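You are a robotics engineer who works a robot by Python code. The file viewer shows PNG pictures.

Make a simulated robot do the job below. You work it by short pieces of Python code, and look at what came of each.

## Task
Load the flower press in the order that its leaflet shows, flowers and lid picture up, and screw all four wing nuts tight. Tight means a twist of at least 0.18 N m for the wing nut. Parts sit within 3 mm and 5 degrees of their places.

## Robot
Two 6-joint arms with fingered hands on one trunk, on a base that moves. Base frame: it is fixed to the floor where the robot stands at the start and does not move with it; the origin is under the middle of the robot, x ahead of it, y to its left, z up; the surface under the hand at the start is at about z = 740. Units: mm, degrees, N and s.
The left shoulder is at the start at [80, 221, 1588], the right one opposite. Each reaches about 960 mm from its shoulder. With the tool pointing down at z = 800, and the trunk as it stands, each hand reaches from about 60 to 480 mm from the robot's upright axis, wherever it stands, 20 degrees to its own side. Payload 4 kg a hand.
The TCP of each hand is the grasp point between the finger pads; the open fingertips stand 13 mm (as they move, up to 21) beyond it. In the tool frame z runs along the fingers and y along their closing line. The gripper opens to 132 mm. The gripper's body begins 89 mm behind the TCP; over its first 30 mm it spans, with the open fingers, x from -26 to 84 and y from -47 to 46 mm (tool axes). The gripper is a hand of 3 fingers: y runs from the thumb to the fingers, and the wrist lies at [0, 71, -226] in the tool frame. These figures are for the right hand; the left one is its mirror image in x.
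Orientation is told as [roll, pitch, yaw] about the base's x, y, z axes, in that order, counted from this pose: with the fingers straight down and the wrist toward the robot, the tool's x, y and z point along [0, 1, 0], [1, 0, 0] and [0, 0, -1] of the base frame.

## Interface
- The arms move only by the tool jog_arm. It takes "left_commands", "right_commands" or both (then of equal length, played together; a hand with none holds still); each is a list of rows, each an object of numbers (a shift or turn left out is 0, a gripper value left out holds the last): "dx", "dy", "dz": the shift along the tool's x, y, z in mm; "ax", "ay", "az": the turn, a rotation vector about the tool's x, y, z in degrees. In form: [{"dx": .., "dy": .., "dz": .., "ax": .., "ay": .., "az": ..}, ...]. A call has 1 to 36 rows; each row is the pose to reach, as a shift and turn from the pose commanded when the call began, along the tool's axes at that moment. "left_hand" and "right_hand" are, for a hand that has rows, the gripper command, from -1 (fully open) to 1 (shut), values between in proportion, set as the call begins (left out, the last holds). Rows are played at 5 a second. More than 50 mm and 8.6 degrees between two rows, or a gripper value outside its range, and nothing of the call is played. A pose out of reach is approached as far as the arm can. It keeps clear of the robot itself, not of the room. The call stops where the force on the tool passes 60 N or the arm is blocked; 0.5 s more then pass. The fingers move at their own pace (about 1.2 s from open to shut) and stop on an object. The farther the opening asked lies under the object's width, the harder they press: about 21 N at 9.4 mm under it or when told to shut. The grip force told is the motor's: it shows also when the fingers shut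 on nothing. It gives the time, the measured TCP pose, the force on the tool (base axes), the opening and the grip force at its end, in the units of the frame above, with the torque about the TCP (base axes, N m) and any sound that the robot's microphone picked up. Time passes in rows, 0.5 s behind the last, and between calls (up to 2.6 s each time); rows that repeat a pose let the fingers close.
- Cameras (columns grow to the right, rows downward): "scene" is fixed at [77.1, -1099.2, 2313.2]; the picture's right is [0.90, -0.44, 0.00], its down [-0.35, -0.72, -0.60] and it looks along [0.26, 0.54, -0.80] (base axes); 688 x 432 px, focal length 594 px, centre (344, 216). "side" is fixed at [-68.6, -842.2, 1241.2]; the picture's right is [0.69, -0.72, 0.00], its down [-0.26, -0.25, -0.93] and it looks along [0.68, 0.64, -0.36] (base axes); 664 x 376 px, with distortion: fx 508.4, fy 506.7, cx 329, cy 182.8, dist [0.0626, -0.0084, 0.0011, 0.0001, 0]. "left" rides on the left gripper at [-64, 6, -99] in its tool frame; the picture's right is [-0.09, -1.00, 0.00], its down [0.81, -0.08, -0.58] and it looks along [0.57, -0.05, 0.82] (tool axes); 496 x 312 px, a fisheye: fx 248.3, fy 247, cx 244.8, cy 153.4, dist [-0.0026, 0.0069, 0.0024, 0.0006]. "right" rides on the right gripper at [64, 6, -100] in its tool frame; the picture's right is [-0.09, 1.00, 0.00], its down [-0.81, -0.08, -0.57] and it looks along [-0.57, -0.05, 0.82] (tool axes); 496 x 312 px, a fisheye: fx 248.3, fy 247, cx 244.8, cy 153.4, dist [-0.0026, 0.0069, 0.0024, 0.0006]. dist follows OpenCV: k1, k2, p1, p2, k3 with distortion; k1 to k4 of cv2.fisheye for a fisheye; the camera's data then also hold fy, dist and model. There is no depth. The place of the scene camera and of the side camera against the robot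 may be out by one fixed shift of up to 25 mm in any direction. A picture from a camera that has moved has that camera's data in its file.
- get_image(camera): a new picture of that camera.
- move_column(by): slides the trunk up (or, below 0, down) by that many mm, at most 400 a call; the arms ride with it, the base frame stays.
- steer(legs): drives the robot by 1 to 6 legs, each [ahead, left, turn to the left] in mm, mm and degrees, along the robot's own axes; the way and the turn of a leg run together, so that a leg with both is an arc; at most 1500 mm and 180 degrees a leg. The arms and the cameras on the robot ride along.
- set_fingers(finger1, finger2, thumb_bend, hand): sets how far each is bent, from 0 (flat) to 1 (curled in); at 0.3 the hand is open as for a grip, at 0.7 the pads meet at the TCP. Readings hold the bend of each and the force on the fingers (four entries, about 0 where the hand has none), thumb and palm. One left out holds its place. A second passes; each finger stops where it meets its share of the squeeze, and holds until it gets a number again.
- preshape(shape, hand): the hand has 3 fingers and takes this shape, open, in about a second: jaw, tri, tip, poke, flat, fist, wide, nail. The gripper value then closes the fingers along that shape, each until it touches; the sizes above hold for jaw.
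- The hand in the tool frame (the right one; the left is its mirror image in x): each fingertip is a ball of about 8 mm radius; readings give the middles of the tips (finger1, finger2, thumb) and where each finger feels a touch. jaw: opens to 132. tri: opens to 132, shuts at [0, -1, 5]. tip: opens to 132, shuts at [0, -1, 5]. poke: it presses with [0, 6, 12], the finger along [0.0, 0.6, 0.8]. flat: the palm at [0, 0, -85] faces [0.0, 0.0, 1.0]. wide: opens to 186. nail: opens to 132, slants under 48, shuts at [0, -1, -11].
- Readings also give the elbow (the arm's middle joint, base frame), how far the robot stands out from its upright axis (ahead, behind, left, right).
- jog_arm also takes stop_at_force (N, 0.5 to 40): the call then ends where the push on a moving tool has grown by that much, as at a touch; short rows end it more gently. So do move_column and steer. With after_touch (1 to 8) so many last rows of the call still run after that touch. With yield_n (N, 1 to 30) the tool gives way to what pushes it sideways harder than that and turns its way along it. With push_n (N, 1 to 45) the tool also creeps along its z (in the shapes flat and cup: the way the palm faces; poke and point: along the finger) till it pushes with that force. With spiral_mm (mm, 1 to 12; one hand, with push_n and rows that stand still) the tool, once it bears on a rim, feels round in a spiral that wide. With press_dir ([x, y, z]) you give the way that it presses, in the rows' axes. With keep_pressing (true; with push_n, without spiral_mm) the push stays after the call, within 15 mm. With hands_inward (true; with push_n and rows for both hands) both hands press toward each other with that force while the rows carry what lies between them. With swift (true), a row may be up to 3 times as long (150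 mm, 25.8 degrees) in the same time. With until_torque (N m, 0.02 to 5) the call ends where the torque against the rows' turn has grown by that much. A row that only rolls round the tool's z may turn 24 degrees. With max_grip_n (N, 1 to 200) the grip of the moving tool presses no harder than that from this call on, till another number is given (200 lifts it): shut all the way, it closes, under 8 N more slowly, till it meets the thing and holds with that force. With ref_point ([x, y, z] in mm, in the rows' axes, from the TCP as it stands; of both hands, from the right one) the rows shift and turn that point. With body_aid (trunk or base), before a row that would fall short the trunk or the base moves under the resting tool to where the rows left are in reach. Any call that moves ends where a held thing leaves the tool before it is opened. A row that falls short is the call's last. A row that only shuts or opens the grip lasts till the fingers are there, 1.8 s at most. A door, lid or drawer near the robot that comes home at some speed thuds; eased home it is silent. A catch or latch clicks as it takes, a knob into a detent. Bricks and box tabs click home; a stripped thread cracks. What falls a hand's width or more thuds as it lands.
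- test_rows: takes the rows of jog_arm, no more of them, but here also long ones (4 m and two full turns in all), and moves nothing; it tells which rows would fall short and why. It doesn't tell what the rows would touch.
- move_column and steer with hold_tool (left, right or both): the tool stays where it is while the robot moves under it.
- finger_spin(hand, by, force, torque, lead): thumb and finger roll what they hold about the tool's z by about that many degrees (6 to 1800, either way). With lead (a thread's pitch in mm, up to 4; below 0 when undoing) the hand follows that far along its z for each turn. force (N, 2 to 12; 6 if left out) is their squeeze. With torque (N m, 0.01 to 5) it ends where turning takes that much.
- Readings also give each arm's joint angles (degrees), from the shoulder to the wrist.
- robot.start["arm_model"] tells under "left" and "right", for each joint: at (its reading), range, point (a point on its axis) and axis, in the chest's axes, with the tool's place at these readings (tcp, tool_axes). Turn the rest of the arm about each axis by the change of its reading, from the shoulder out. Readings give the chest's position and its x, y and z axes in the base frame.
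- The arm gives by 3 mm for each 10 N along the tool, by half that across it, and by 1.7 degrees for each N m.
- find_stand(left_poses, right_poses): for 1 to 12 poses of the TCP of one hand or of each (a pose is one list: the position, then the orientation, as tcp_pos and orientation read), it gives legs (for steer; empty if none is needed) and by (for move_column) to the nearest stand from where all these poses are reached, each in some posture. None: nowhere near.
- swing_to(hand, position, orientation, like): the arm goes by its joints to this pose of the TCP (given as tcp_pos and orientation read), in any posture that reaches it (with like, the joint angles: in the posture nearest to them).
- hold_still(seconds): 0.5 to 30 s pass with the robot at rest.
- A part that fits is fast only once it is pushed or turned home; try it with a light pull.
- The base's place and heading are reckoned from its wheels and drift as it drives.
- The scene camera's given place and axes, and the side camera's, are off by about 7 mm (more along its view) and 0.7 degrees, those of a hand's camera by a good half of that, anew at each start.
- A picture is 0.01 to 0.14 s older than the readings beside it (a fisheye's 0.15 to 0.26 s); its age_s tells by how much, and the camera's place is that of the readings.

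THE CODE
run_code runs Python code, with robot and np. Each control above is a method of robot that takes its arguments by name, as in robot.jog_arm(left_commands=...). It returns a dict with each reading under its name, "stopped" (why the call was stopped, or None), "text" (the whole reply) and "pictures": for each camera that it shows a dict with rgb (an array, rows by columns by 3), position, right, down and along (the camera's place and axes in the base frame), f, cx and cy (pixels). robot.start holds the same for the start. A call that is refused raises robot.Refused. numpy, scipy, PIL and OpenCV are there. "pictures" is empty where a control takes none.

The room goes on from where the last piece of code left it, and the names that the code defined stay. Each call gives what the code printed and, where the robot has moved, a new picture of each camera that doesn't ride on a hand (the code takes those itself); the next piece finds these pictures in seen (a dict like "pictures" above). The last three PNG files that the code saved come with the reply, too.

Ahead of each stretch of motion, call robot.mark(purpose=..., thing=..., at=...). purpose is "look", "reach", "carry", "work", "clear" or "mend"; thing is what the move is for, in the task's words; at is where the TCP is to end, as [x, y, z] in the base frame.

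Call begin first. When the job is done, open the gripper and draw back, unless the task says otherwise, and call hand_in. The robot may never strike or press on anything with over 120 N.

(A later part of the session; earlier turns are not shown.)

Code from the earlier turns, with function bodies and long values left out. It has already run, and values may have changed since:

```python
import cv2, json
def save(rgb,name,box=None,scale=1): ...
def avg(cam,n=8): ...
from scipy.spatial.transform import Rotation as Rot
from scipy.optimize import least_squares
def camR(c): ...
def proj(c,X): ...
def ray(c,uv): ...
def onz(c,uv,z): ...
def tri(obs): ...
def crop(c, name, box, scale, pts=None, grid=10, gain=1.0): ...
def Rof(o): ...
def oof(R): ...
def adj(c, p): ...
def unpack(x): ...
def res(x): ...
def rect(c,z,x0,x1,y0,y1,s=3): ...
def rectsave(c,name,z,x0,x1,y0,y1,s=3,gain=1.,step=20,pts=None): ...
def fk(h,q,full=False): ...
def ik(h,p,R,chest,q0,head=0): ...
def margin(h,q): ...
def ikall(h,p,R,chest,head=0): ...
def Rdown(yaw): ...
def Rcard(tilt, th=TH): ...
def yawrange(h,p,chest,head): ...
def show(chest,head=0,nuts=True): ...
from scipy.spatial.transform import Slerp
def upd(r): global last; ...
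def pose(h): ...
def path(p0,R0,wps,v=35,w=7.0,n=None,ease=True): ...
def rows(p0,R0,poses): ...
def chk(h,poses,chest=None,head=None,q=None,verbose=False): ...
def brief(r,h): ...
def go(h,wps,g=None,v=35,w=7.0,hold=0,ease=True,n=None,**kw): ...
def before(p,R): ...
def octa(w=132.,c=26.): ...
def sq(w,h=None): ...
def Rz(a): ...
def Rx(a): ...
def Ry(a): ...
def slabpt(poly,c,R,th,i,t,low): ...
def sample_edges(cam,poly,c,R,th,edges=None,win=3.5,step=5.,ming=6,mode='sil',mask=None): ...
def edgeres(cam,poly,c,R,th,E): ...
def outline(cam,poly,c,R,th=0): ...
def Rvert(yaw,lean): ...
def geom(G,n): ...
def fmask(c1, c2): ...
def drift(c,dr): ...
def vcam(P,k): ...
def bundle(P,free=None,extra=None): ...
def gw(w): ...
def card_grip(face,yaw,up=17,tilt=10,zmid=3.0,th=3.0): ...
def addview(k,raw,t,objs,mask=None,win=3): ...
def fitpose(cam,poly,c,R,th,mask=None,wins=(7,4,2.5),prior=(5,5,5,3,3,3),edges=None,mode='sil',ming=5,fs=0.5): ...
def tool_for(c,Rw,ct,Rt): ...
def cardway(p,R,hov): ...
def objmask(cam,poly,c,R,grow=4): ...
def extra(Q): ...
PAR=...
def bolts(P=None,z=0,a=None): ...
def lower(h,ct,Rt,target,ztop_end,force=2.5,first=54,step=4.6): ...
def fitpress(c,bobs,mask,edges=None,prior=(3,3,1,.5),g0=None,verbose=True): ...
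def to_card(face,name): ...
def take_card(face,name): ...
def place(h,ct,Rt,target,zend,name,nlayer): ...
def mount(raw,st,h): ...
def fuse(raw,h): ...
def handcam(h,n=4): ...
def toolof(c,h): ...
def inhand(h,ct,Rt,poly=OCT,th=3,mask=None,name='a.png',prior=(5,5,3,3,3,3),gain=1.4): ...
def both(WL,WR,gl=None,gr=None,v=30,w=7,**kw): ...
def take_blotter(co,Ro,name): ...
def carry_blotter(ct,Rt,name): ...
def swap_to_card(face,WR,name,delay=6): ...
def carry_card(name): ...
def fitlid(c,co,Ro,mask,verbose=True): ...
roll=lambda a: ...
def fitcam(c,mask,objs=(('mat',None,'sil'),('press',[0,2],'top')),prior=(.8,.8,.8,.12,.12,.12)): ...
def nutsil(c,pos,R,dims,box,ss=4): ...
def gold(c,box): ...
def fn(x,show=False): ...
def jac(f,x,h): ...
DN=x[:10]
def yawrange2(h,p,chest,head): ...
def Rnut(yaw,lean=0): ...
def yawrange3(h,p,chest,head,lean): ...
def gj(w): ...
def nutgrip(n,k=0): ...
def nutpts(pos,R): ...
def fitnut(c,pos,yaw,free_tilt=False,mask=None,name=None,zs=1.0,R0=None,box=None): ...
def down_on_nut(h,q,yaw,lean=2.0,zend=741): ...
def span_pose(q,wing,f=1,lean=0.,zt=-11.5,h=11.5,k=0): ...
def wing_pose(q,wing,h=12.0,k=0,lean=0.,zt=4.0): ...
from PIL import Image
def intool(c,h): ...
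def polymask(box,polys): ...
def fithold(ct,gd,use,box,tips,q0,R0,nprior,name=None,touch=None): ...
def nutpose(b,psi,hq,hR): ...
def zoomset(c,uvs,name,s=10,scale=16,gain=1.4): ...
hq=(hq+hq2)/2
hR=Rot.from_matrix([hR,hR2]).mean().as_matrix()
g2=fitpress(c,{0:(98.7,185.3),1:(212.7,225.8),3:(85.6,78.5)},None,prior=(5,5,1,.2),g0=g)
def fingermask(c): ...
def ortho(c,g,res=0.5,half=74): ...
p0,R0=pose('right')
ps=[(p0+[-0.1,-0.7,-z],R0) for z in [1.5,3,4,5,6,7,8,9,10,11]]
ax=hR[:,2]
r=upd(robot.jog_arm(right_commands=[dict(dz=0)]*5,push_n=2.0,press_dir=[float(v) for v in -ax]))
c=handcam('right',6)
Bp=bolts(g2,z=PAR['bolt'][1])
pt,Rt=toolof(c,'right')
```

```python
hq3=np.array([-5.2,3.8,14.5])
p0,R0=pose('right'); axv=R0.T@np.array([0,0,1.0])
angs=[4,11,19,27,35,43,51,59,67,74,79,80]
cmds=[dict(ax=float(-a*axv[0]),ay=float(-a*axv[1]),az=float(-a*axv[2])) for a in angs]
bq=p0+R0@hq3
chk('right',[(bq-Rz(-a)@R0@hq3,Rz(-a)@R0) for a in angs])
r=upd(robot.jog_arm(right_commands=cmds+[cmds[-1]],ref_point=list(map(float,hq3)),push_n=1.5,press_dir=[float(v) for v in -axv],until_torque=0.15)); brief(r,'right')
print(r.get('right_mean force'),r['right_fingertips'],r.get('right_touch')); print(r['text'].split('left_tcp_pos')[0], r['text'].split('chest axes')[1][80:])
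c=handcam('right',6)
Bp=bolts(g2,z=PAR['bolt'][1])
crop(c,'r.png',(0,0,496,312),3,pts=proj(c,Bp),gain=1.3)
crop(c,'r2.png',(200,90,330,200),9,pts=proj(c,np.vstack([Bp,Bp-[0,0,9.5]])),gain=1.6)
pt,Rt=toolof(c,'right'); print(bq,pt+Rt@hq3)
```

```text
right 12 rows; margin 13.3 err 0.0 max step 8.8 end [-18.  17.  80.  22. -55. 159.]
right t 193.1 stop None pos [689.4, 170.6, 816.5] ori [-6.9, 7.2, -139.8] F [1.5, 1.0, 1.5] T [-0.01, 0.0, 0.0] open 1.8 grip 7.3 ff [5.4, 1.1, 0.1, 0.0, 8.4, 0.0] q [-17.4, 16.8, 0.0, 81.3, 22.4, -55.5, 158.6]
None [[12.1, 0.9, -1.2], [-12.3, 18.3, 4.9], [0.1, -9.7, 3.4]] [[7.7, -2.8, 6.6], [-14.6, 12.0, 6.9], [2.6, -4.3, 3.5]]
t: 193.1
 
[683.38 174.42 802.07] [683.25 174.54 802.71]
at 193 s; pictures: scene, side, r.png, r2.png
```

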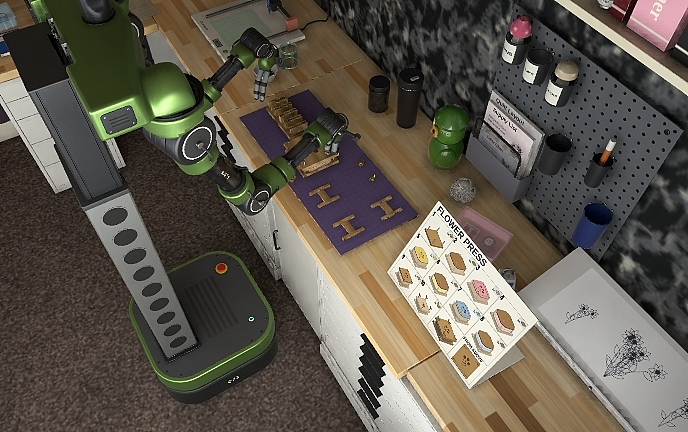

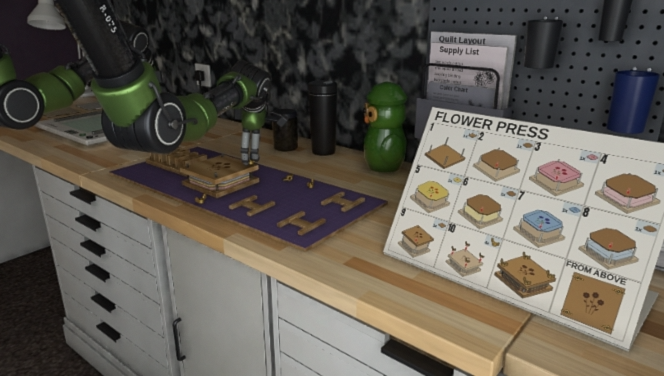

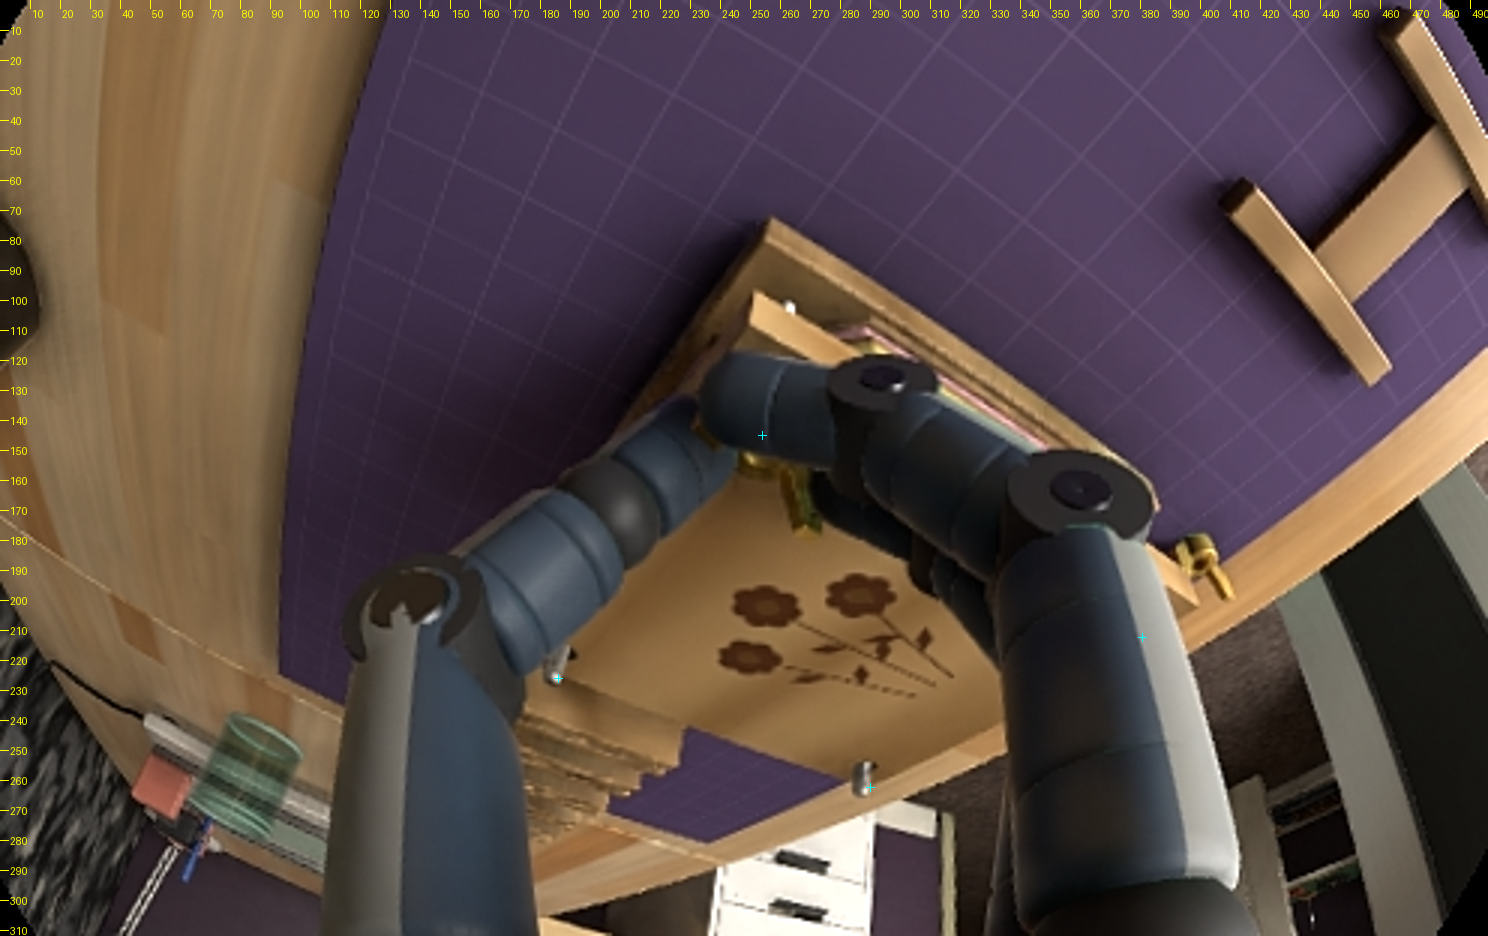

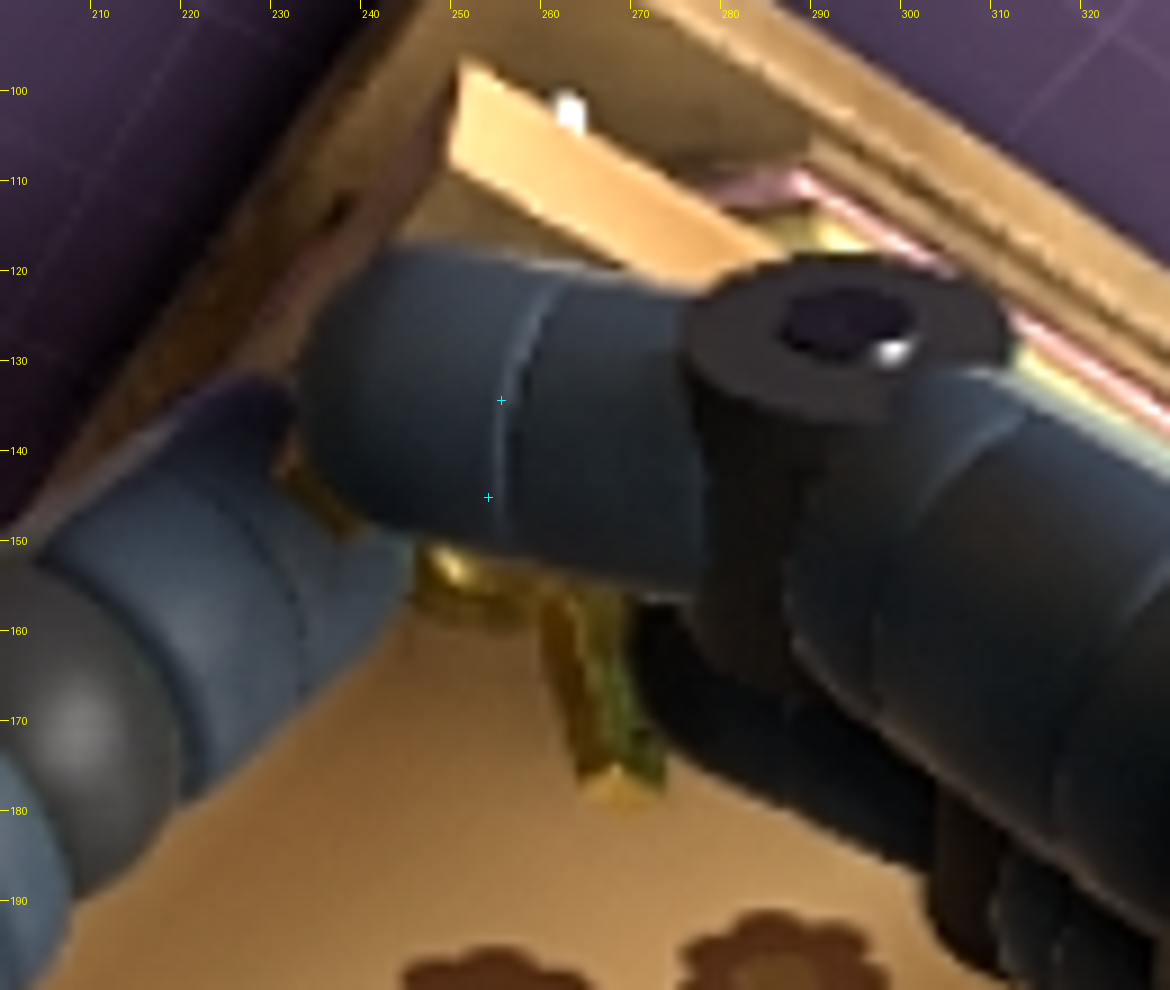

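```python
r=upd(robot.set_fingers(finger1=0.15,finger2=0.15,hand='right')); brief(r,'right'); print(r['right_bend'],r['right_fingertips'])
r=upd(robot.hold_still(seconds=0.5)); brief(r,'right'); print(r['right_bend'],r['right_fingertips'],r['right_mean force'])
c=handcam('right',6)
crop(c,'r.png',(0,0,496,312),3,gain=1.3)
crop(c,'r2.png',(200,90,330,200),9,gain=1.6)
```

```text
right t 194.6 stop None pos [689.6, 170.9, 817.4] ori [-6.9, 6.9, -139.9] F [0.7, 1.1, 3.7] T [-0.01, 0.11, 0.01] open 26.3 grip 2.0 ff [0.0, 4.0, 0.0, 0.0, 0.1, 0.0] q [-17.5, 16.9, 0.0, 81.3, 22.2, -55.7, 158.8]
[0.57, 0.53, 0.69] [[12.3, 27.7, 8.6], [-12.7, 35.6, 7.9], [0.0, -10.5, 4.8]]
right t 195.1 stop None pos [689.7, 170.7, 817.4] ori [-6.9, 6.8, -139.9] F [1.4, -0.2, 3.3] T [-0.06, 0.13, -0.02] open 37.8 grip 1.9 ff [0.0, 3.7, 0.0, 0.1, 0.1, 0.0] q [-17.5, 16.9, 0.0, 81.3, 22.2, -55.8, 158.8]
[0.49, 0.49, 0.7] [[11.6, 42.5, 9.0], [-12.3, 41.3, 7.6], [0.3, -9.7, 4.6]] [1.29, 1.02, 4.06]
at 195 s; pictures: scene, side, r.png, r2.png
```

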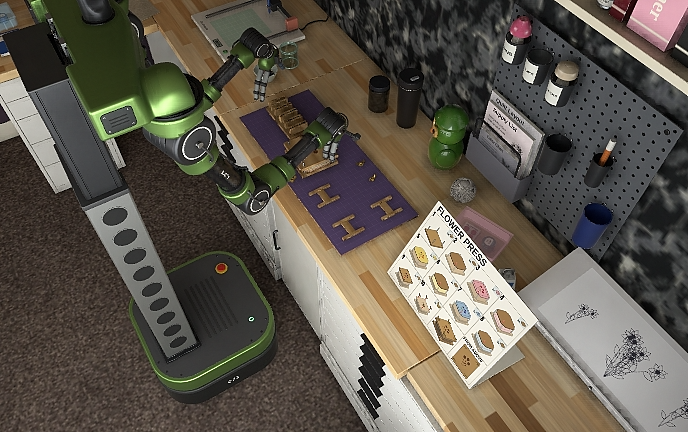

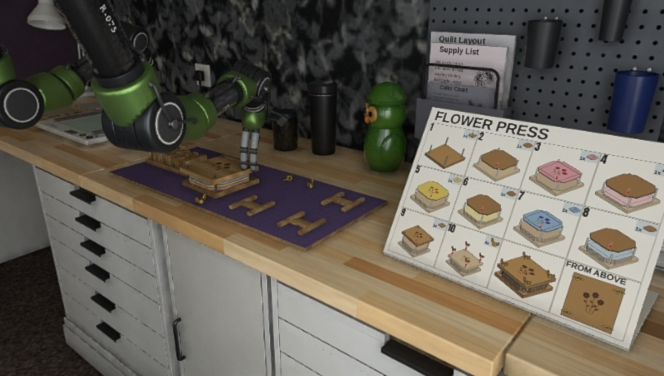

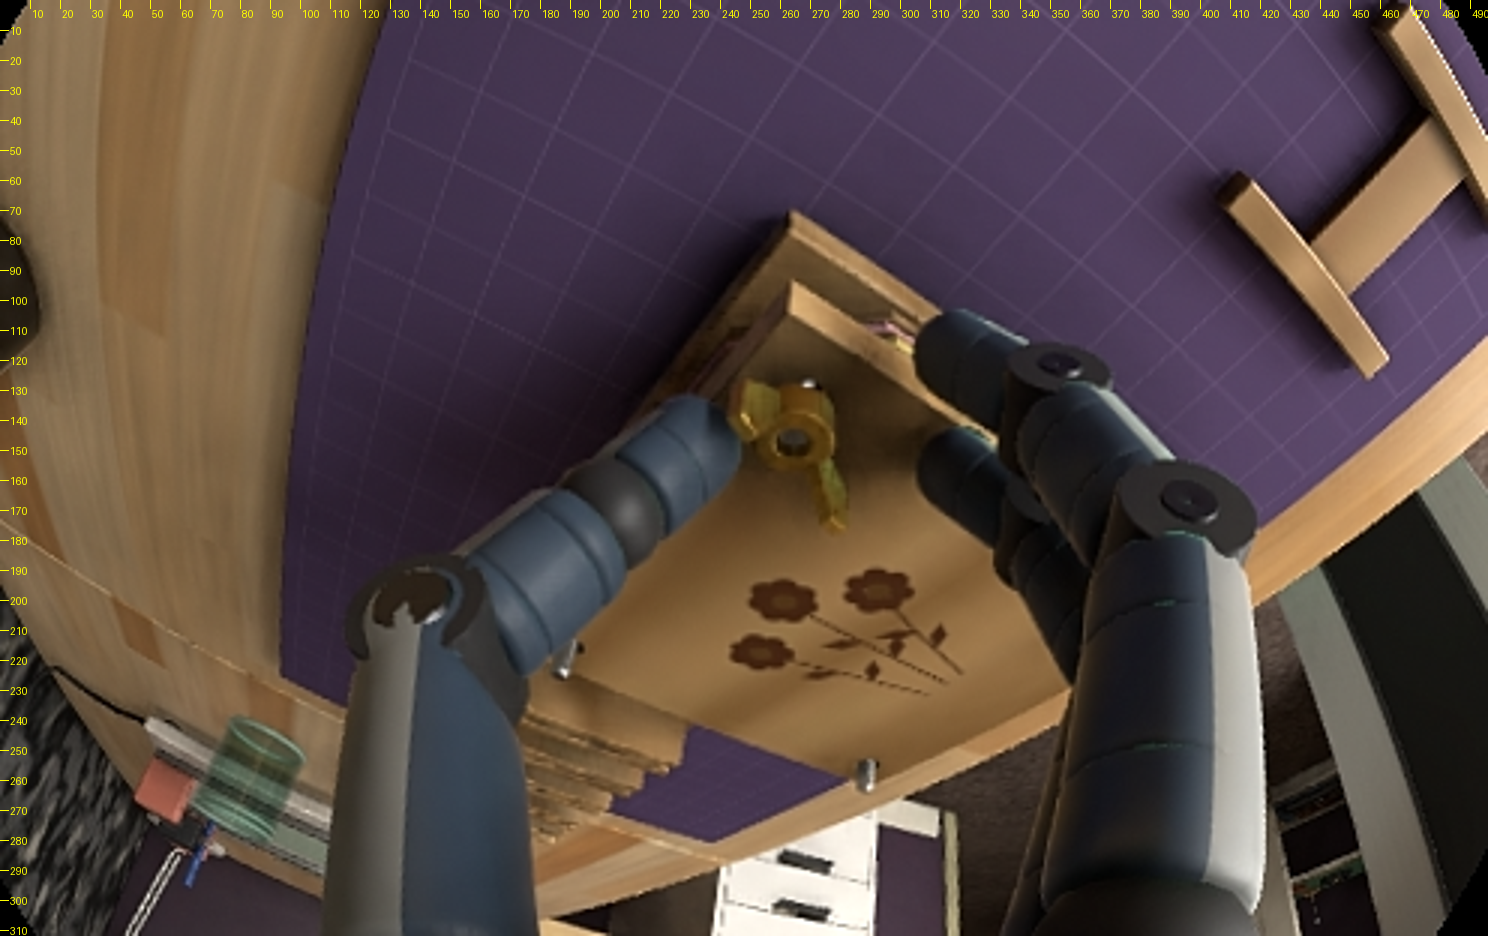

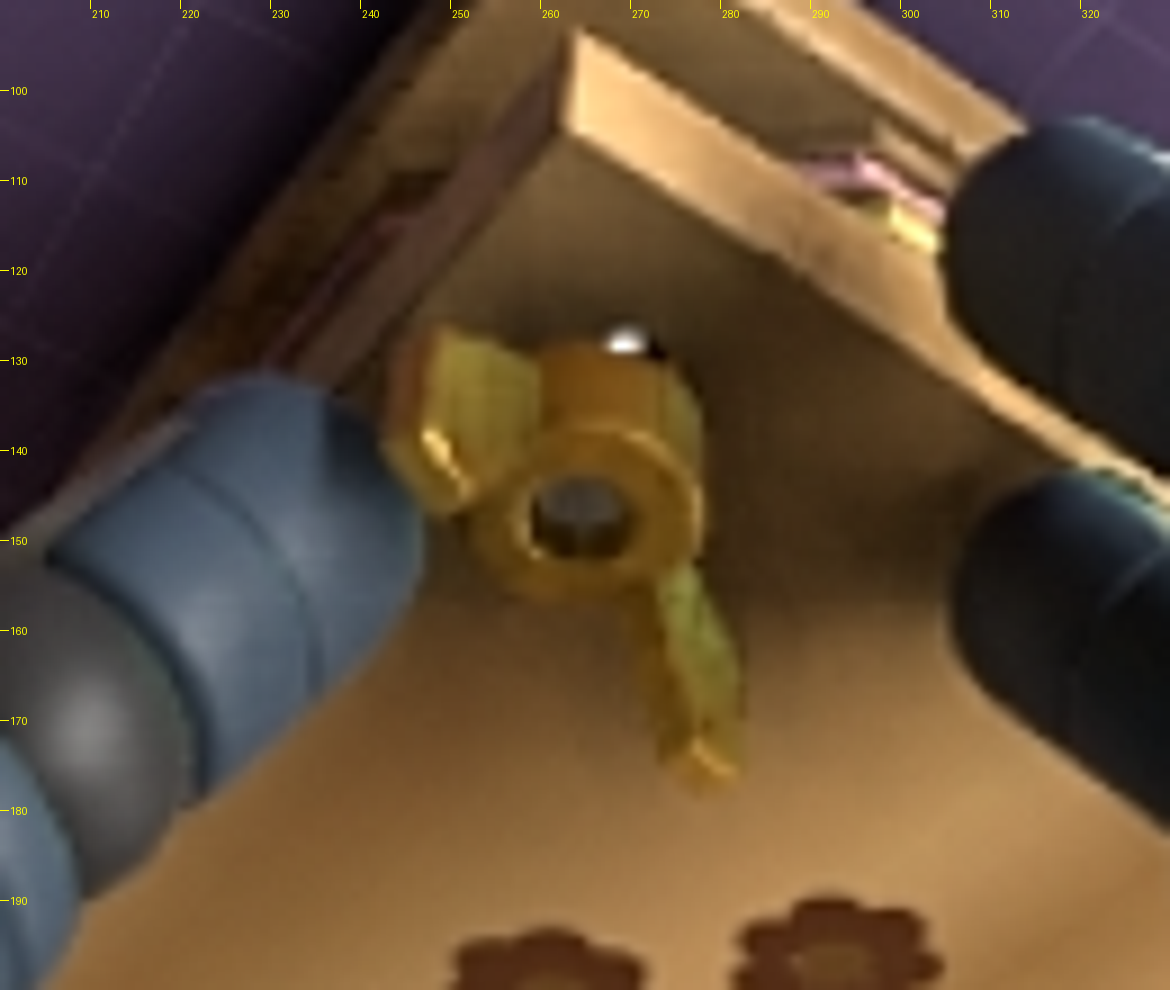

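```python
r=upd(robot.hold_still(seconds=0.5)); brief(r,'right'); print(r['right_bend'],r['right_fingertips'],r['right_mean force'])
c=handcam('right',6)
crop(c,'r.png',(0,0,496,312),3,gain=1.3)
crop(c,'r2.png',(200,90,330,200),9,gain=1.6)
```

```text
right t 195.6 stop None pos [689.5, 170.6, 817.2] ori [-7.0, 6.7, -139.9] F [-0.5, 0.5, 0.8] T [0.0, 0.08, 0.02] open 50.5 grip 0.1 ff [0.0, 0.0, 0.0, 0.0, 0.1, 0.1] q [-17.4, 17.0, 0.0, 81.3, 22.2, -55.9, 158.8]
[0.41, 0.45, 0.7] [[12.3, 54.5, 9.1], [-12.2, 49.5, 8.5], [-0.4, -9.4, 4.3]] [1.16, 0.73, 4.0]
at 196 s; pictures: scene, side, r.png, r2.png
```

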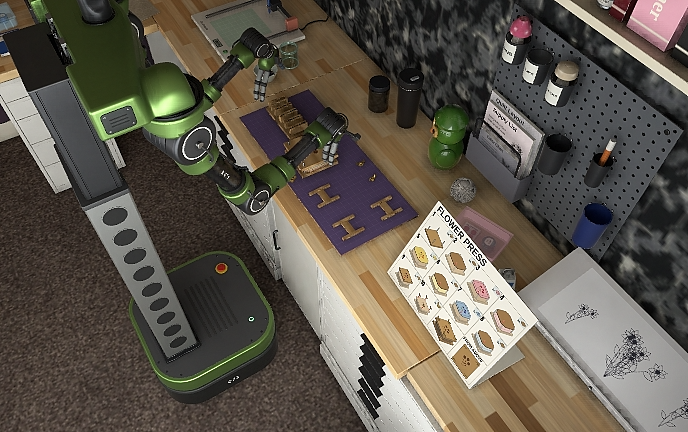

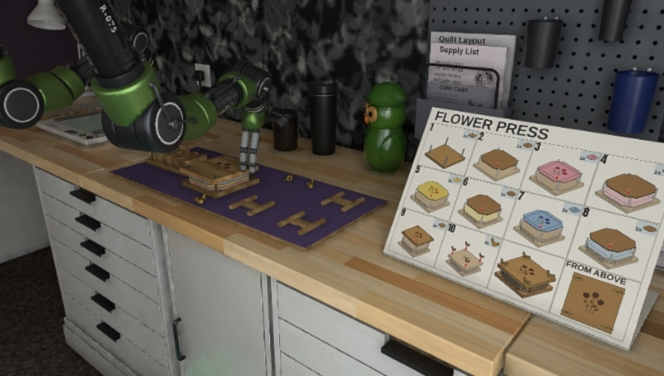

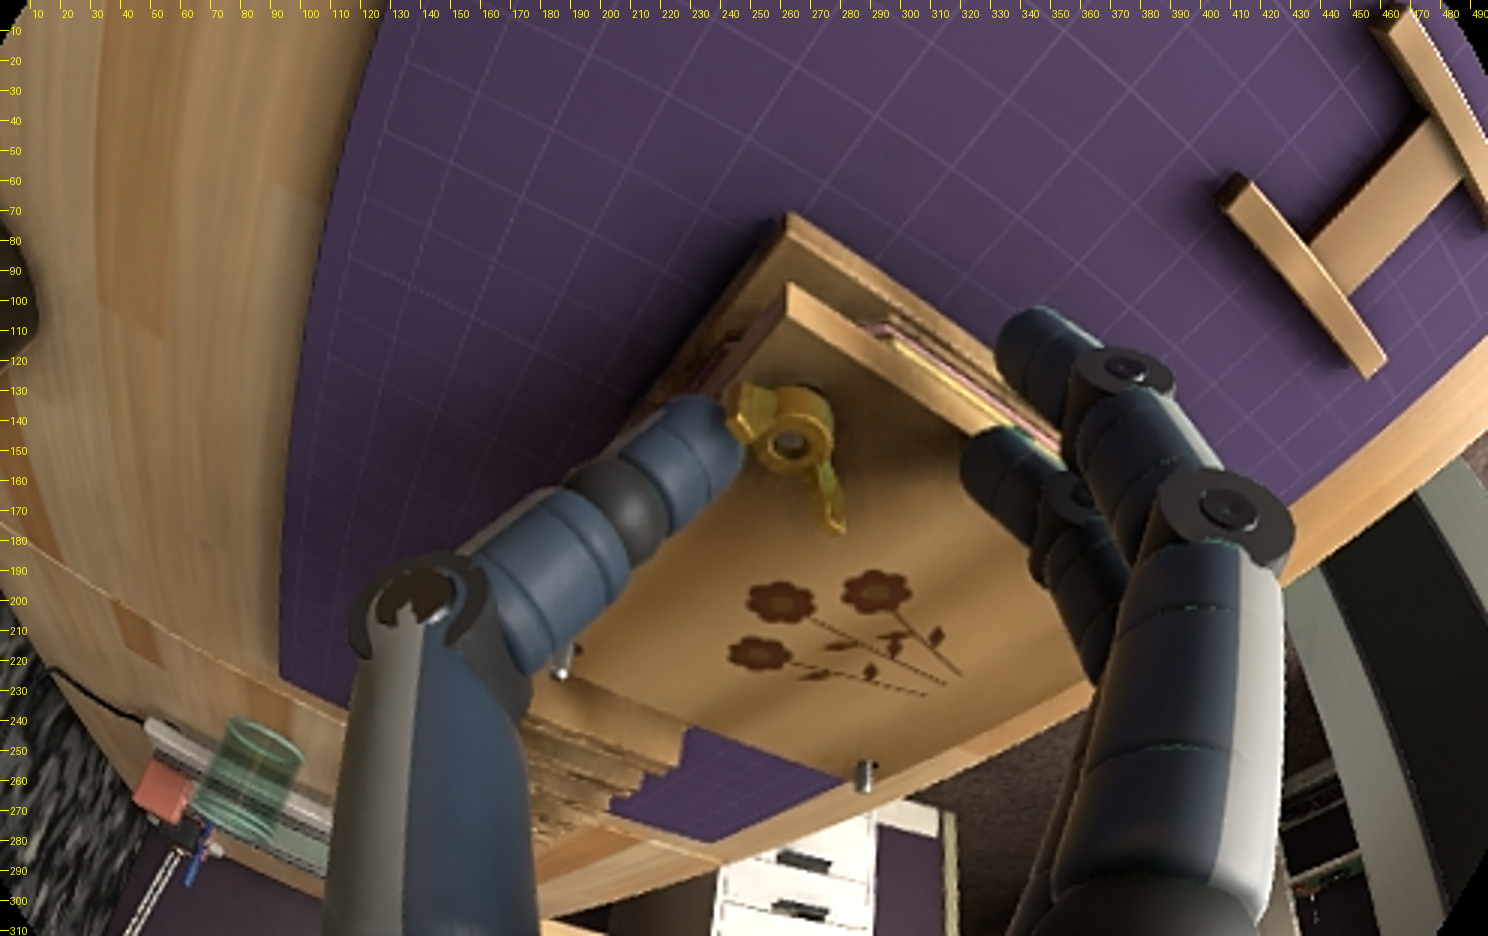

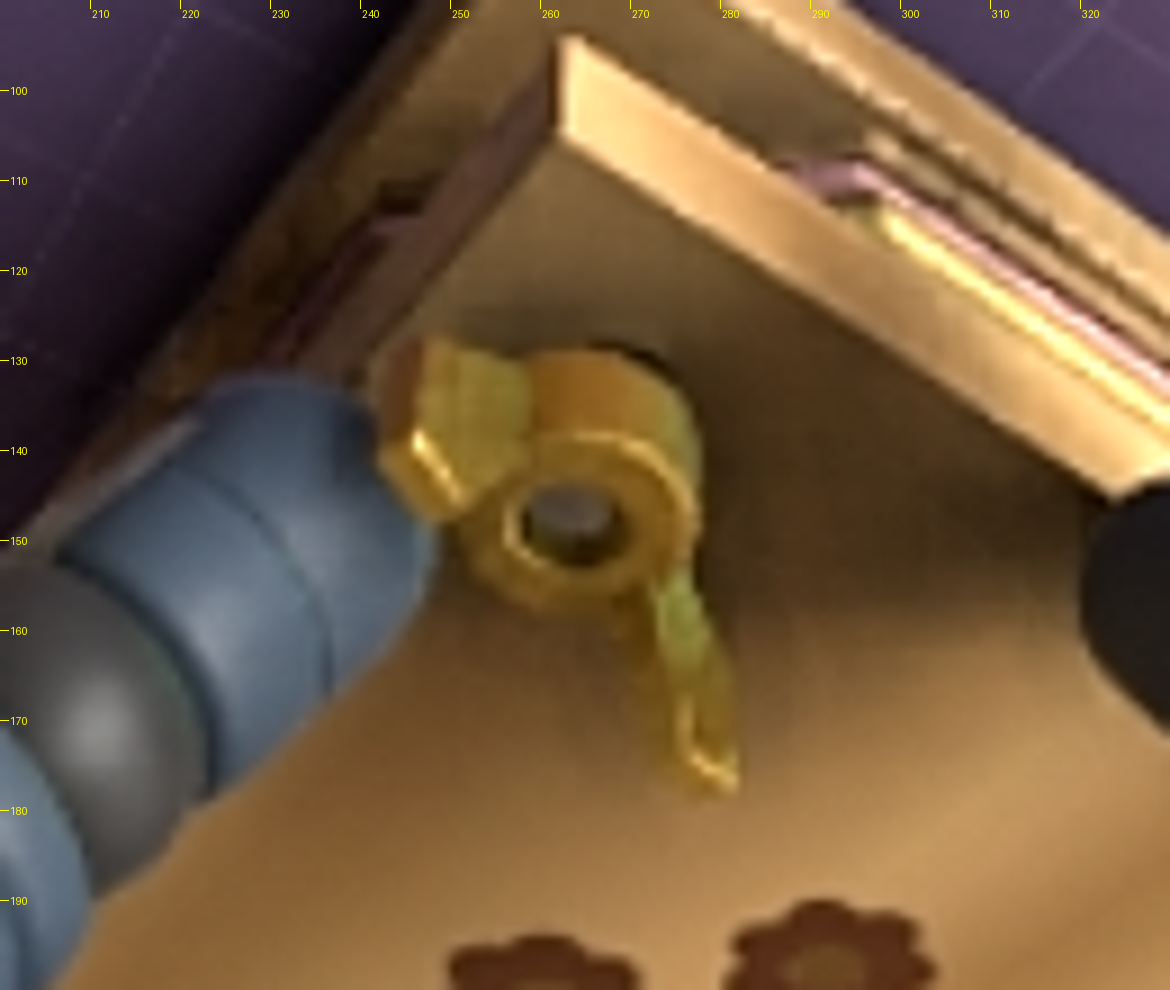

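```python
c_n1a=c
im=c['rgb'][110:195,225:305]; v=(im[...,1]-im[...,2])/(im[...,1]+im[...,2]+12)
Image.fromarray(cv2.applyColorMap(np.clip(v*255/0.8,0,255).astype(np.uint8),cv2.COLORMAP_JET)[...,::-1]).resize((800,850),Image.NEAREST).save('m.png')
print(np.percentile(v,[5,25,50,75,85,95]))
```

```text
[-0.06  0.21  0.24  0.27  0.32  0.43]
at 196 s; pictures: m.png
```

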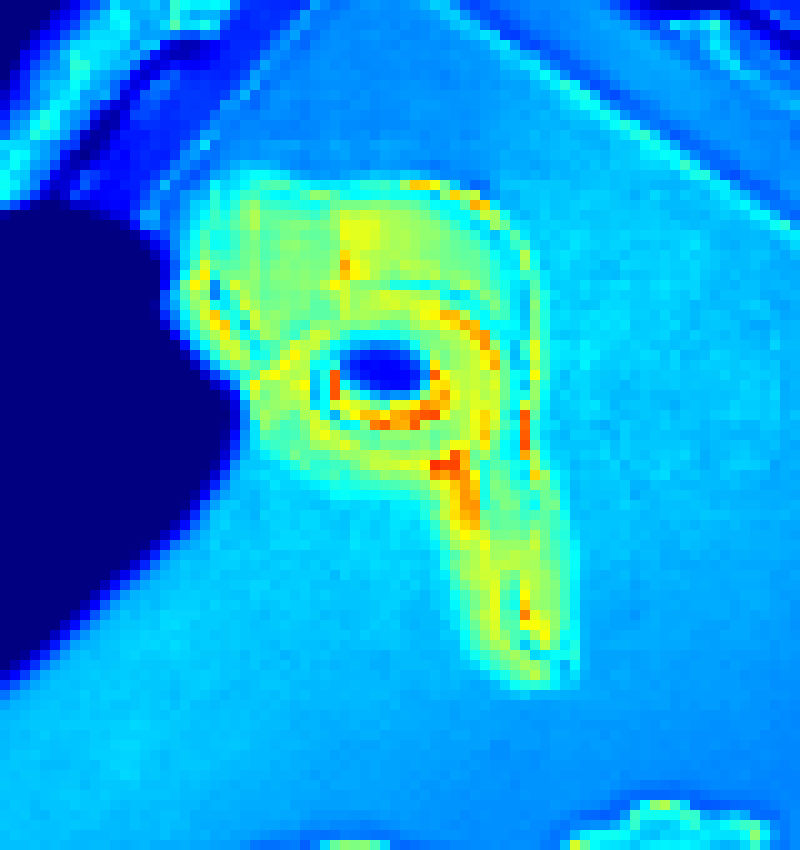

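```python
def gold2(c,box):
    im=np.asarray(c['rgb'],float)[box[1]:box[3],box[0]:box[2]]; v=(im[...,1]-im[...,2])/(im[...,1]+im[...,2]+12)
    v=cv2.GaussianBlur(v,(0,0),0.7); bg=np.median(v[v>0.12]) if (v>0.12).mean()>0.3 else 0.24
    bg=min(bg,0.28)
    m=np.clip((v-bg-0.02)/0.09,0,1)
    from scipy.ndimage import binary_fill_holes
    return np.maximum(m,binary_fill_holes(m>0.5)&~(m>0.5))
def fitnut2(c,pos,yaw,name=None,zs=1.0,wmask=None):
    uv=proj(c,np.array(pos)+[0,0,8])[0]; s=int(19*c['f']/np.linalg.norm(c['position']-pos))+2
    box=np.clip(np.array([int(uv[0])-s,int(uv[1])-s,int(uv[0])+s,int(uv[1])+s]),0,[495,311,495,311]); gd=gold2(c,box)
    im=np.asarray(c['rgb'],float)[box[1]:box[3],box[0]:box[2]]
    fing=(im[...,0]-im[...,2]<6); fing=cv2.morphologyEx(fing.astype(np.uint8),cv2.MORPH_OPEN,np.ones((7,7)))
    w=1-cv2.dilate(fing,np.ones((3,3))).astype(float)
    f=lambda x: np.r_[((nutsil(c,np.array(pos)+x[:3],Rz(yaw+x[3]),DN,box)-gd)*w).ravel(),x/np.array([6,6,zs,30])]
    best=None
    for dy in(0,-20,20):
        s_=least_squares(f,np.array([0,0,0,dy],float),jac=lambda x:jac(f,x,[.3,.3,.3,2]),loss='soft_l1',f_scale=0.3,max_nfev=20)
        if best is None or s_.cost<best.cost: best=s_
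    x=best.x; q=np.array(pos)+x[:3]; y=yaw+x[3]; print('  nut',q.round(2),round(y,1),'cost',round(best.cost,1))
    if name: crop(c,name,tuple(box+[-10,-5,10,5]),10,gain=1.6,pts=proj(c,nutpts(q,Rz(y))))
    return q,y
q0=onz(c,(263.3,148.2),808.5)[0]-[0,0,6.5]
qn,yn=fitnut2(c,q0,-20,'fit.png',zs=3)
# lid corner and the other bolts
print('corner',onz(c,(262,104.7),797.0), 'corner-nut',onz(c,(262,104.7),797.0)[0]-qn)
zoomset(c,[(187,224),(288,262)],'z.png',s=12,scale=15)
pt,Rt=toolof(c,'right'); th=pt+Rt@np.array(r['right_fingertips'][2]); print('thumb',th,th-qn, pt, pose('right')[0])
```

```text
nut [680.5  167.82 804.08] -20.2 cost 18.2
corner [[693.42 154.59 797.  ]] corner-nut [ 12.93 -13.22  -7.08]
thumb [695.49 177.3  813.47] [14.99  9.48  9.39] [688.58 170.25 816.57] [689.5 170.6 817.2]
at 196 s; pictures: fit.png, tmp.png, z.png
```

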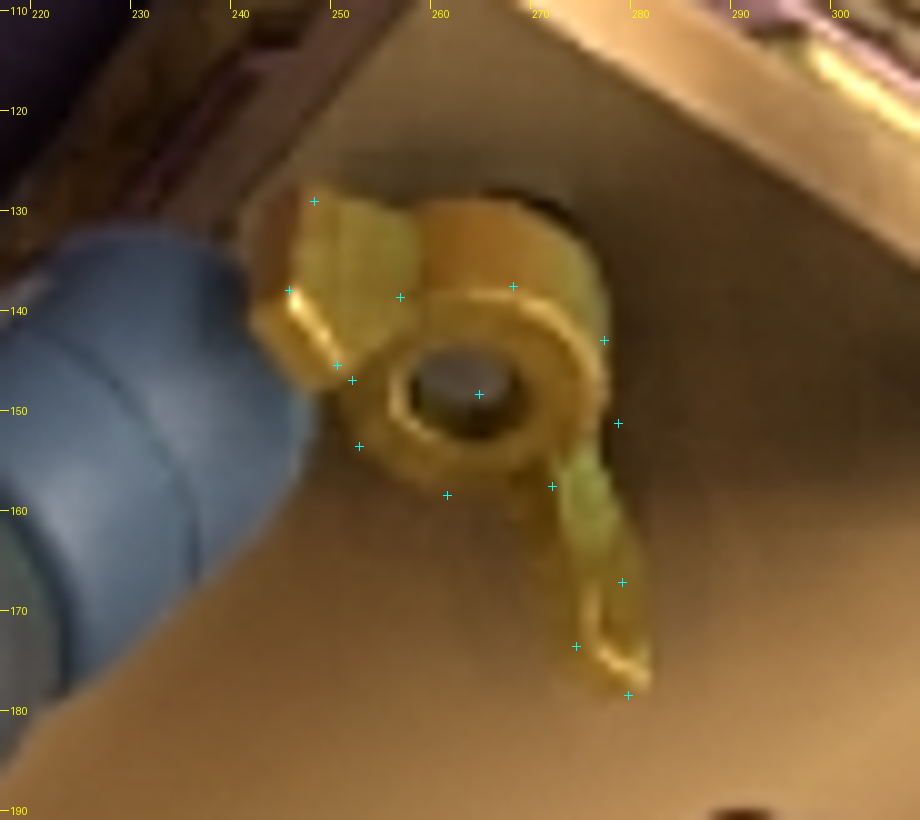

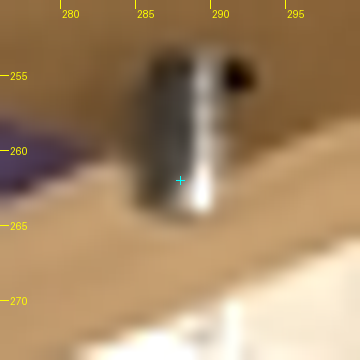

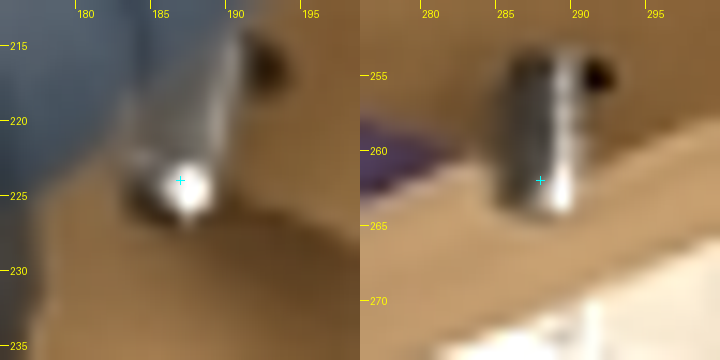

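```python
g3=fitpress(c,{0:(287.6,263.2),3:(186.5,224.5),2:(263.5,146.0)},None,prior=(8,8,1,3),g0=g2)
B3_=bolts(g3,z=PAR['bolt'][1]); print(B3_)
hub=onz(c,(263.3,148.2),808.6)[0]; print('hub',hub)
w1=onz(c,(243.8,139.3),817.2)[0]; w2=onz(c,(278.7,177.6),817.2)[0]; print(w1,w2,np.linalg.norm(w1-w2),(w1+w2)/2,np.degrees(np.arctan2(*(w1-w2)[1::-1])))
print('thumb rel',th-hub, np.hypot(*(th-hub)[:2]), np.degrees(np.arctan2(*(th-hub)[1::-1])))
# offset between camera-frame and pose readings
print(pose('right')[0]-pt)
```

```text
press [620.84 224.43 760.55   2.39] 0 [ 0.17 -0.42 -0.52  0.63  0.08 -0.  ]
[[561.81 278.72 806.09]
 [566.55 165.4  806.09]
 [679.87 170.13 806.09]
 [675.14 283.45 806.09]]
hub [680.25 169.68 808.6 ]
[695.06 165.01 817.2 ] [665.05 174.81 817.2 ] 31.564248848789237 [680.05 169.91 817.2 ] -18.085792055795153
thumb rel [15.24  7.62  4.87] 17.037221726631422 26.573153165005472
[0.92 0.35 0.63]
at 196 s; pictures: none, as the robot has not moved
```

```python
def circle_poses(pt,Rt,tip,C,zc,Rend,rad=16.2,deg=720,step=24,nb=4):
    th=pt+Rt@tip; a0=np.degrees(np.arctan2(th[1]-C[1],th[0]-C[0])); r0=np.hypot(*(th-C)[:2])
    out=[]; sl=Slerp([0,1],Rot.from_matrix([Rt,Rend])); As=[]
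    a=0
    for i in range(1,nb+1):
        u=i/nb; a+=step*u*0.5; R=sl(u).as_matrix(); rr=r0+(rad-r0)*u; z=th[2]+(zc-th[2])*u
        out.append((np.array([C[0]+rr*np.cos(np.radians(a0-a)),C[1]+rr*np.sin(np.radians(a0-a)),z])-R@tip,R))
    while a<deg and len(out)<36:
        a=min(deg,a+step); out.append((np.array([C[0]+rad*np.cos(np.radians(a0-a)),C[1]+rad*np.sin(np.radians(a0-a)),zc])-Rend@tip,Rend))
    return out,a0-a
C2=np.array([680.1,169.8,802.0]); tipT=np.array([0,-9.5,4.5])
ps,aend=circle_poses(pt,Rt,tipT,C2,811.3,Rdown(-125),deg=720)
print(len(ps),aend); chk('right',ps)
robot.mark(purpose='work', thing='wing nut', at=list(map(float,ps[-1][0])))
r=upd(robot.jog_arm(right_commands=rows(pt,Rt,ps),stop_at_force=2.5)); brief(r,'right'); print(r['right_bend'],r['right_fingertips'],r.get('right_touch'))
print(r['text'].split('left_tcp_pos')[0], r['text'].split('chest axes')[1][80:])
c=handcam('right',6)
crop(c,'r.png',(0,0,496,312),3,gain=1.3)
crop(c,'r2.png',(170,90,330,220),8,gain=1.6,pts=proj(c,[C2+[0,0,6.6]]))
```

```text
33 -695.1159668553659
right 33 rows; margin 17.1 err 0.0 max step 3.9 end [-19.  22.  76.  22. -63. 145.]
right t 198.1 stop stopped in row 8 (right hand): the force on the tool changed by as much as was asked; the commanded pose now lies on the row's line, as far along as the tool got pos [683.0, 147.9, 815.0] ori [0.3, 0.6, -125.3] F [-0.2, 1.0, 0.5] T [0.0, -0.01, 0.02] open 85.2 grip 0.1 ff [0.0, 0.0, 0.1, 0.2, 0.0, 0.0] q [-17.2, 18.0, 0.0, 81.3, 22.6, -65.0, 144.0]
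[0.15, 0.16, 0.69] [[12.4, 90.1, -2.9], [-12.2, 89.4, -2.5], [0.1, -10.3, 3.6]] None
t: 198.1
 
stopped in row 8 (right hand): the force on the tool changed by as much as was asked; the commanded pose now lies on the row's line, as far along as the tool got
at 198 s; pictures: scene, side, r.png, r2.png
```

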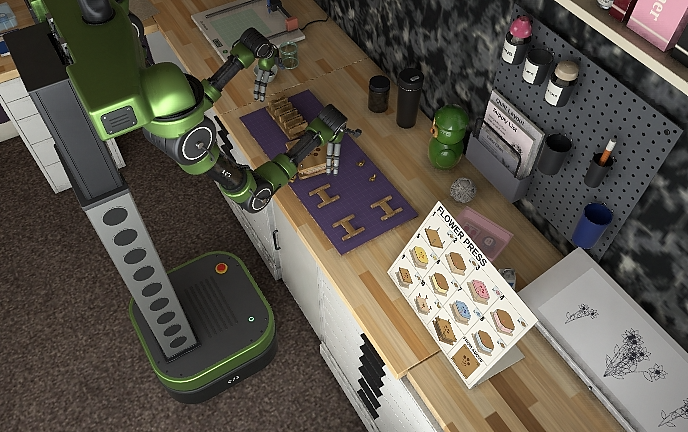

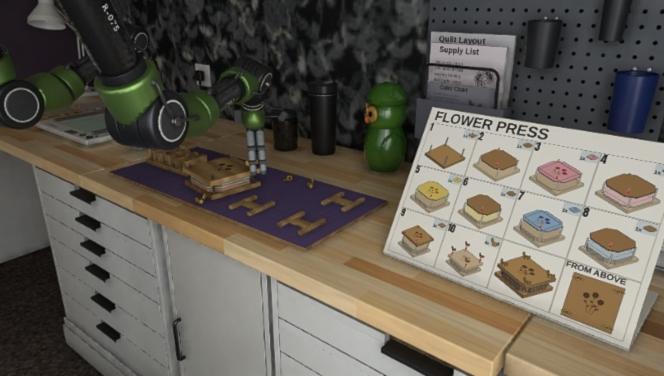

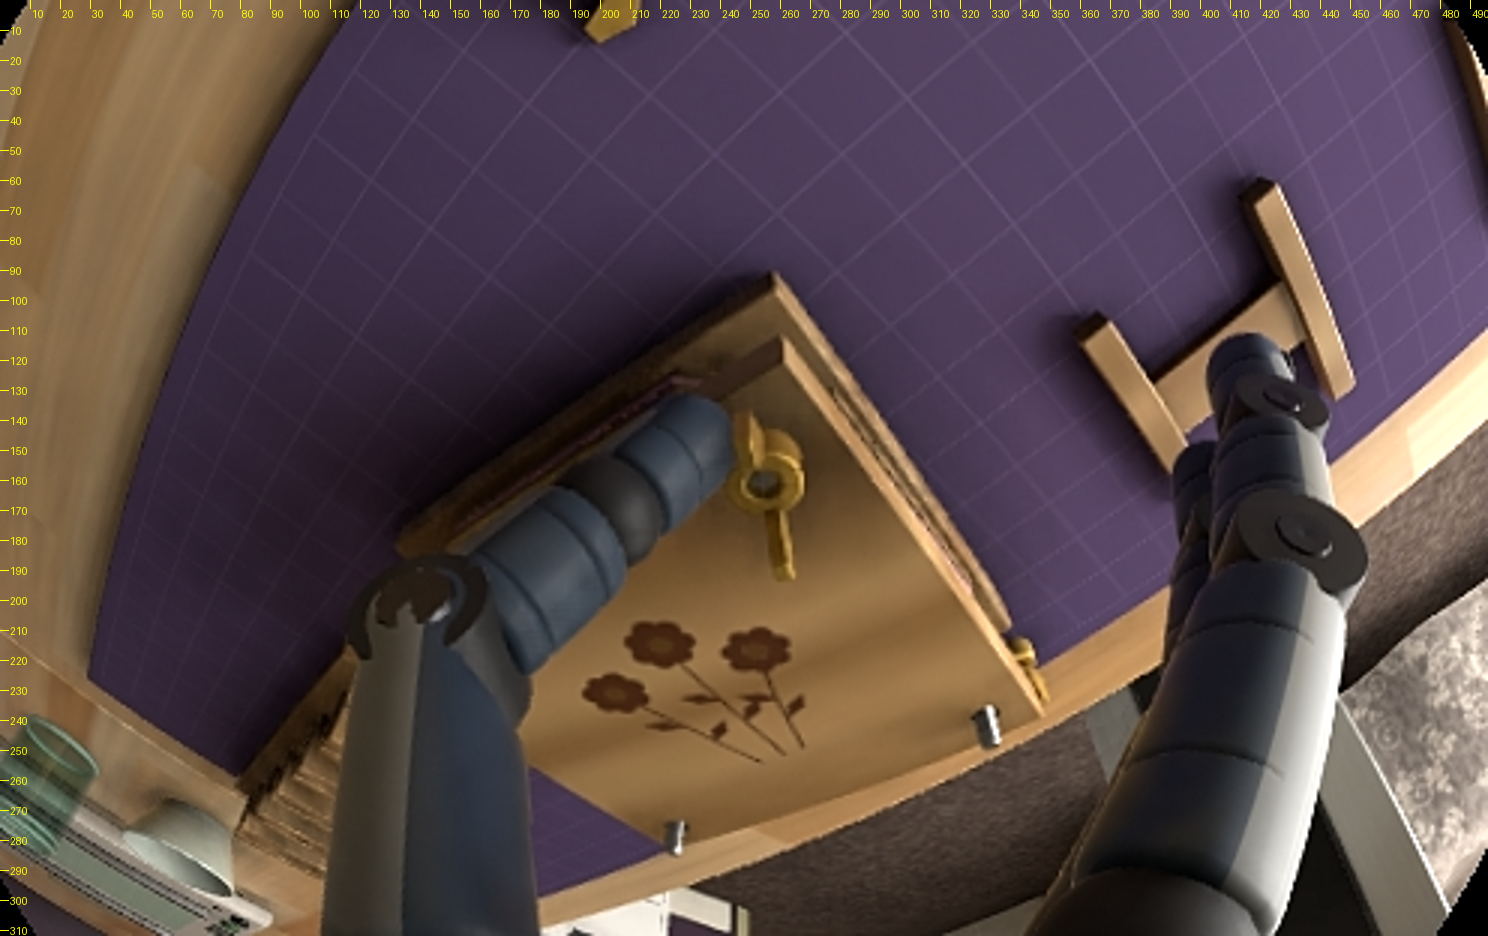

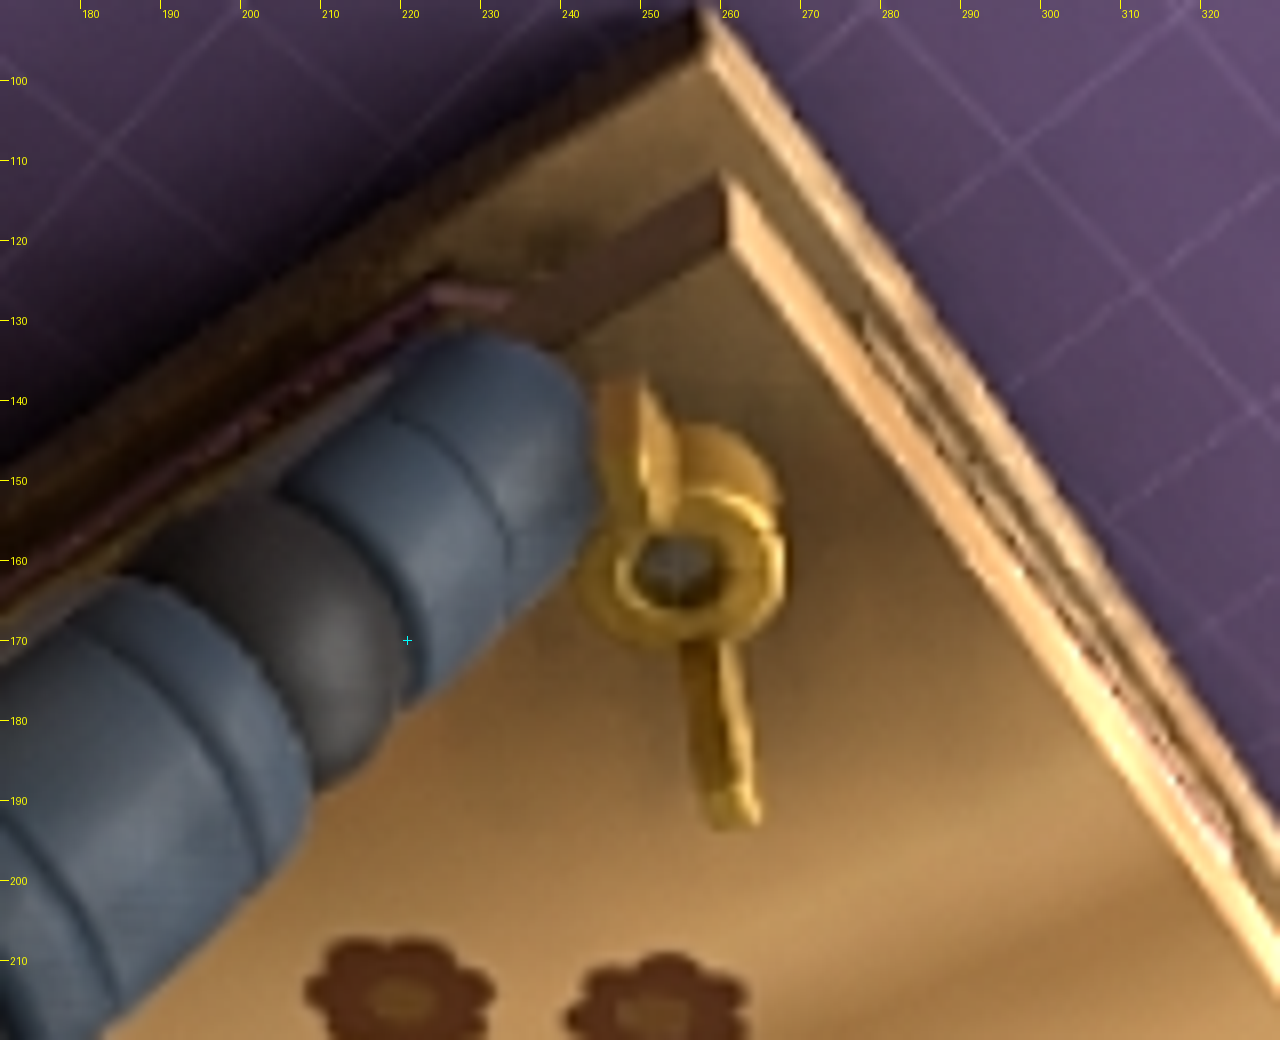

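```python
c_n1b=c
zoomset(c,[(224,283),(329.5,246),(254.5,160)],'z.png',s=12,scale=15)
```

```text
at 198 s; pictures: tmp.png, z.png
```

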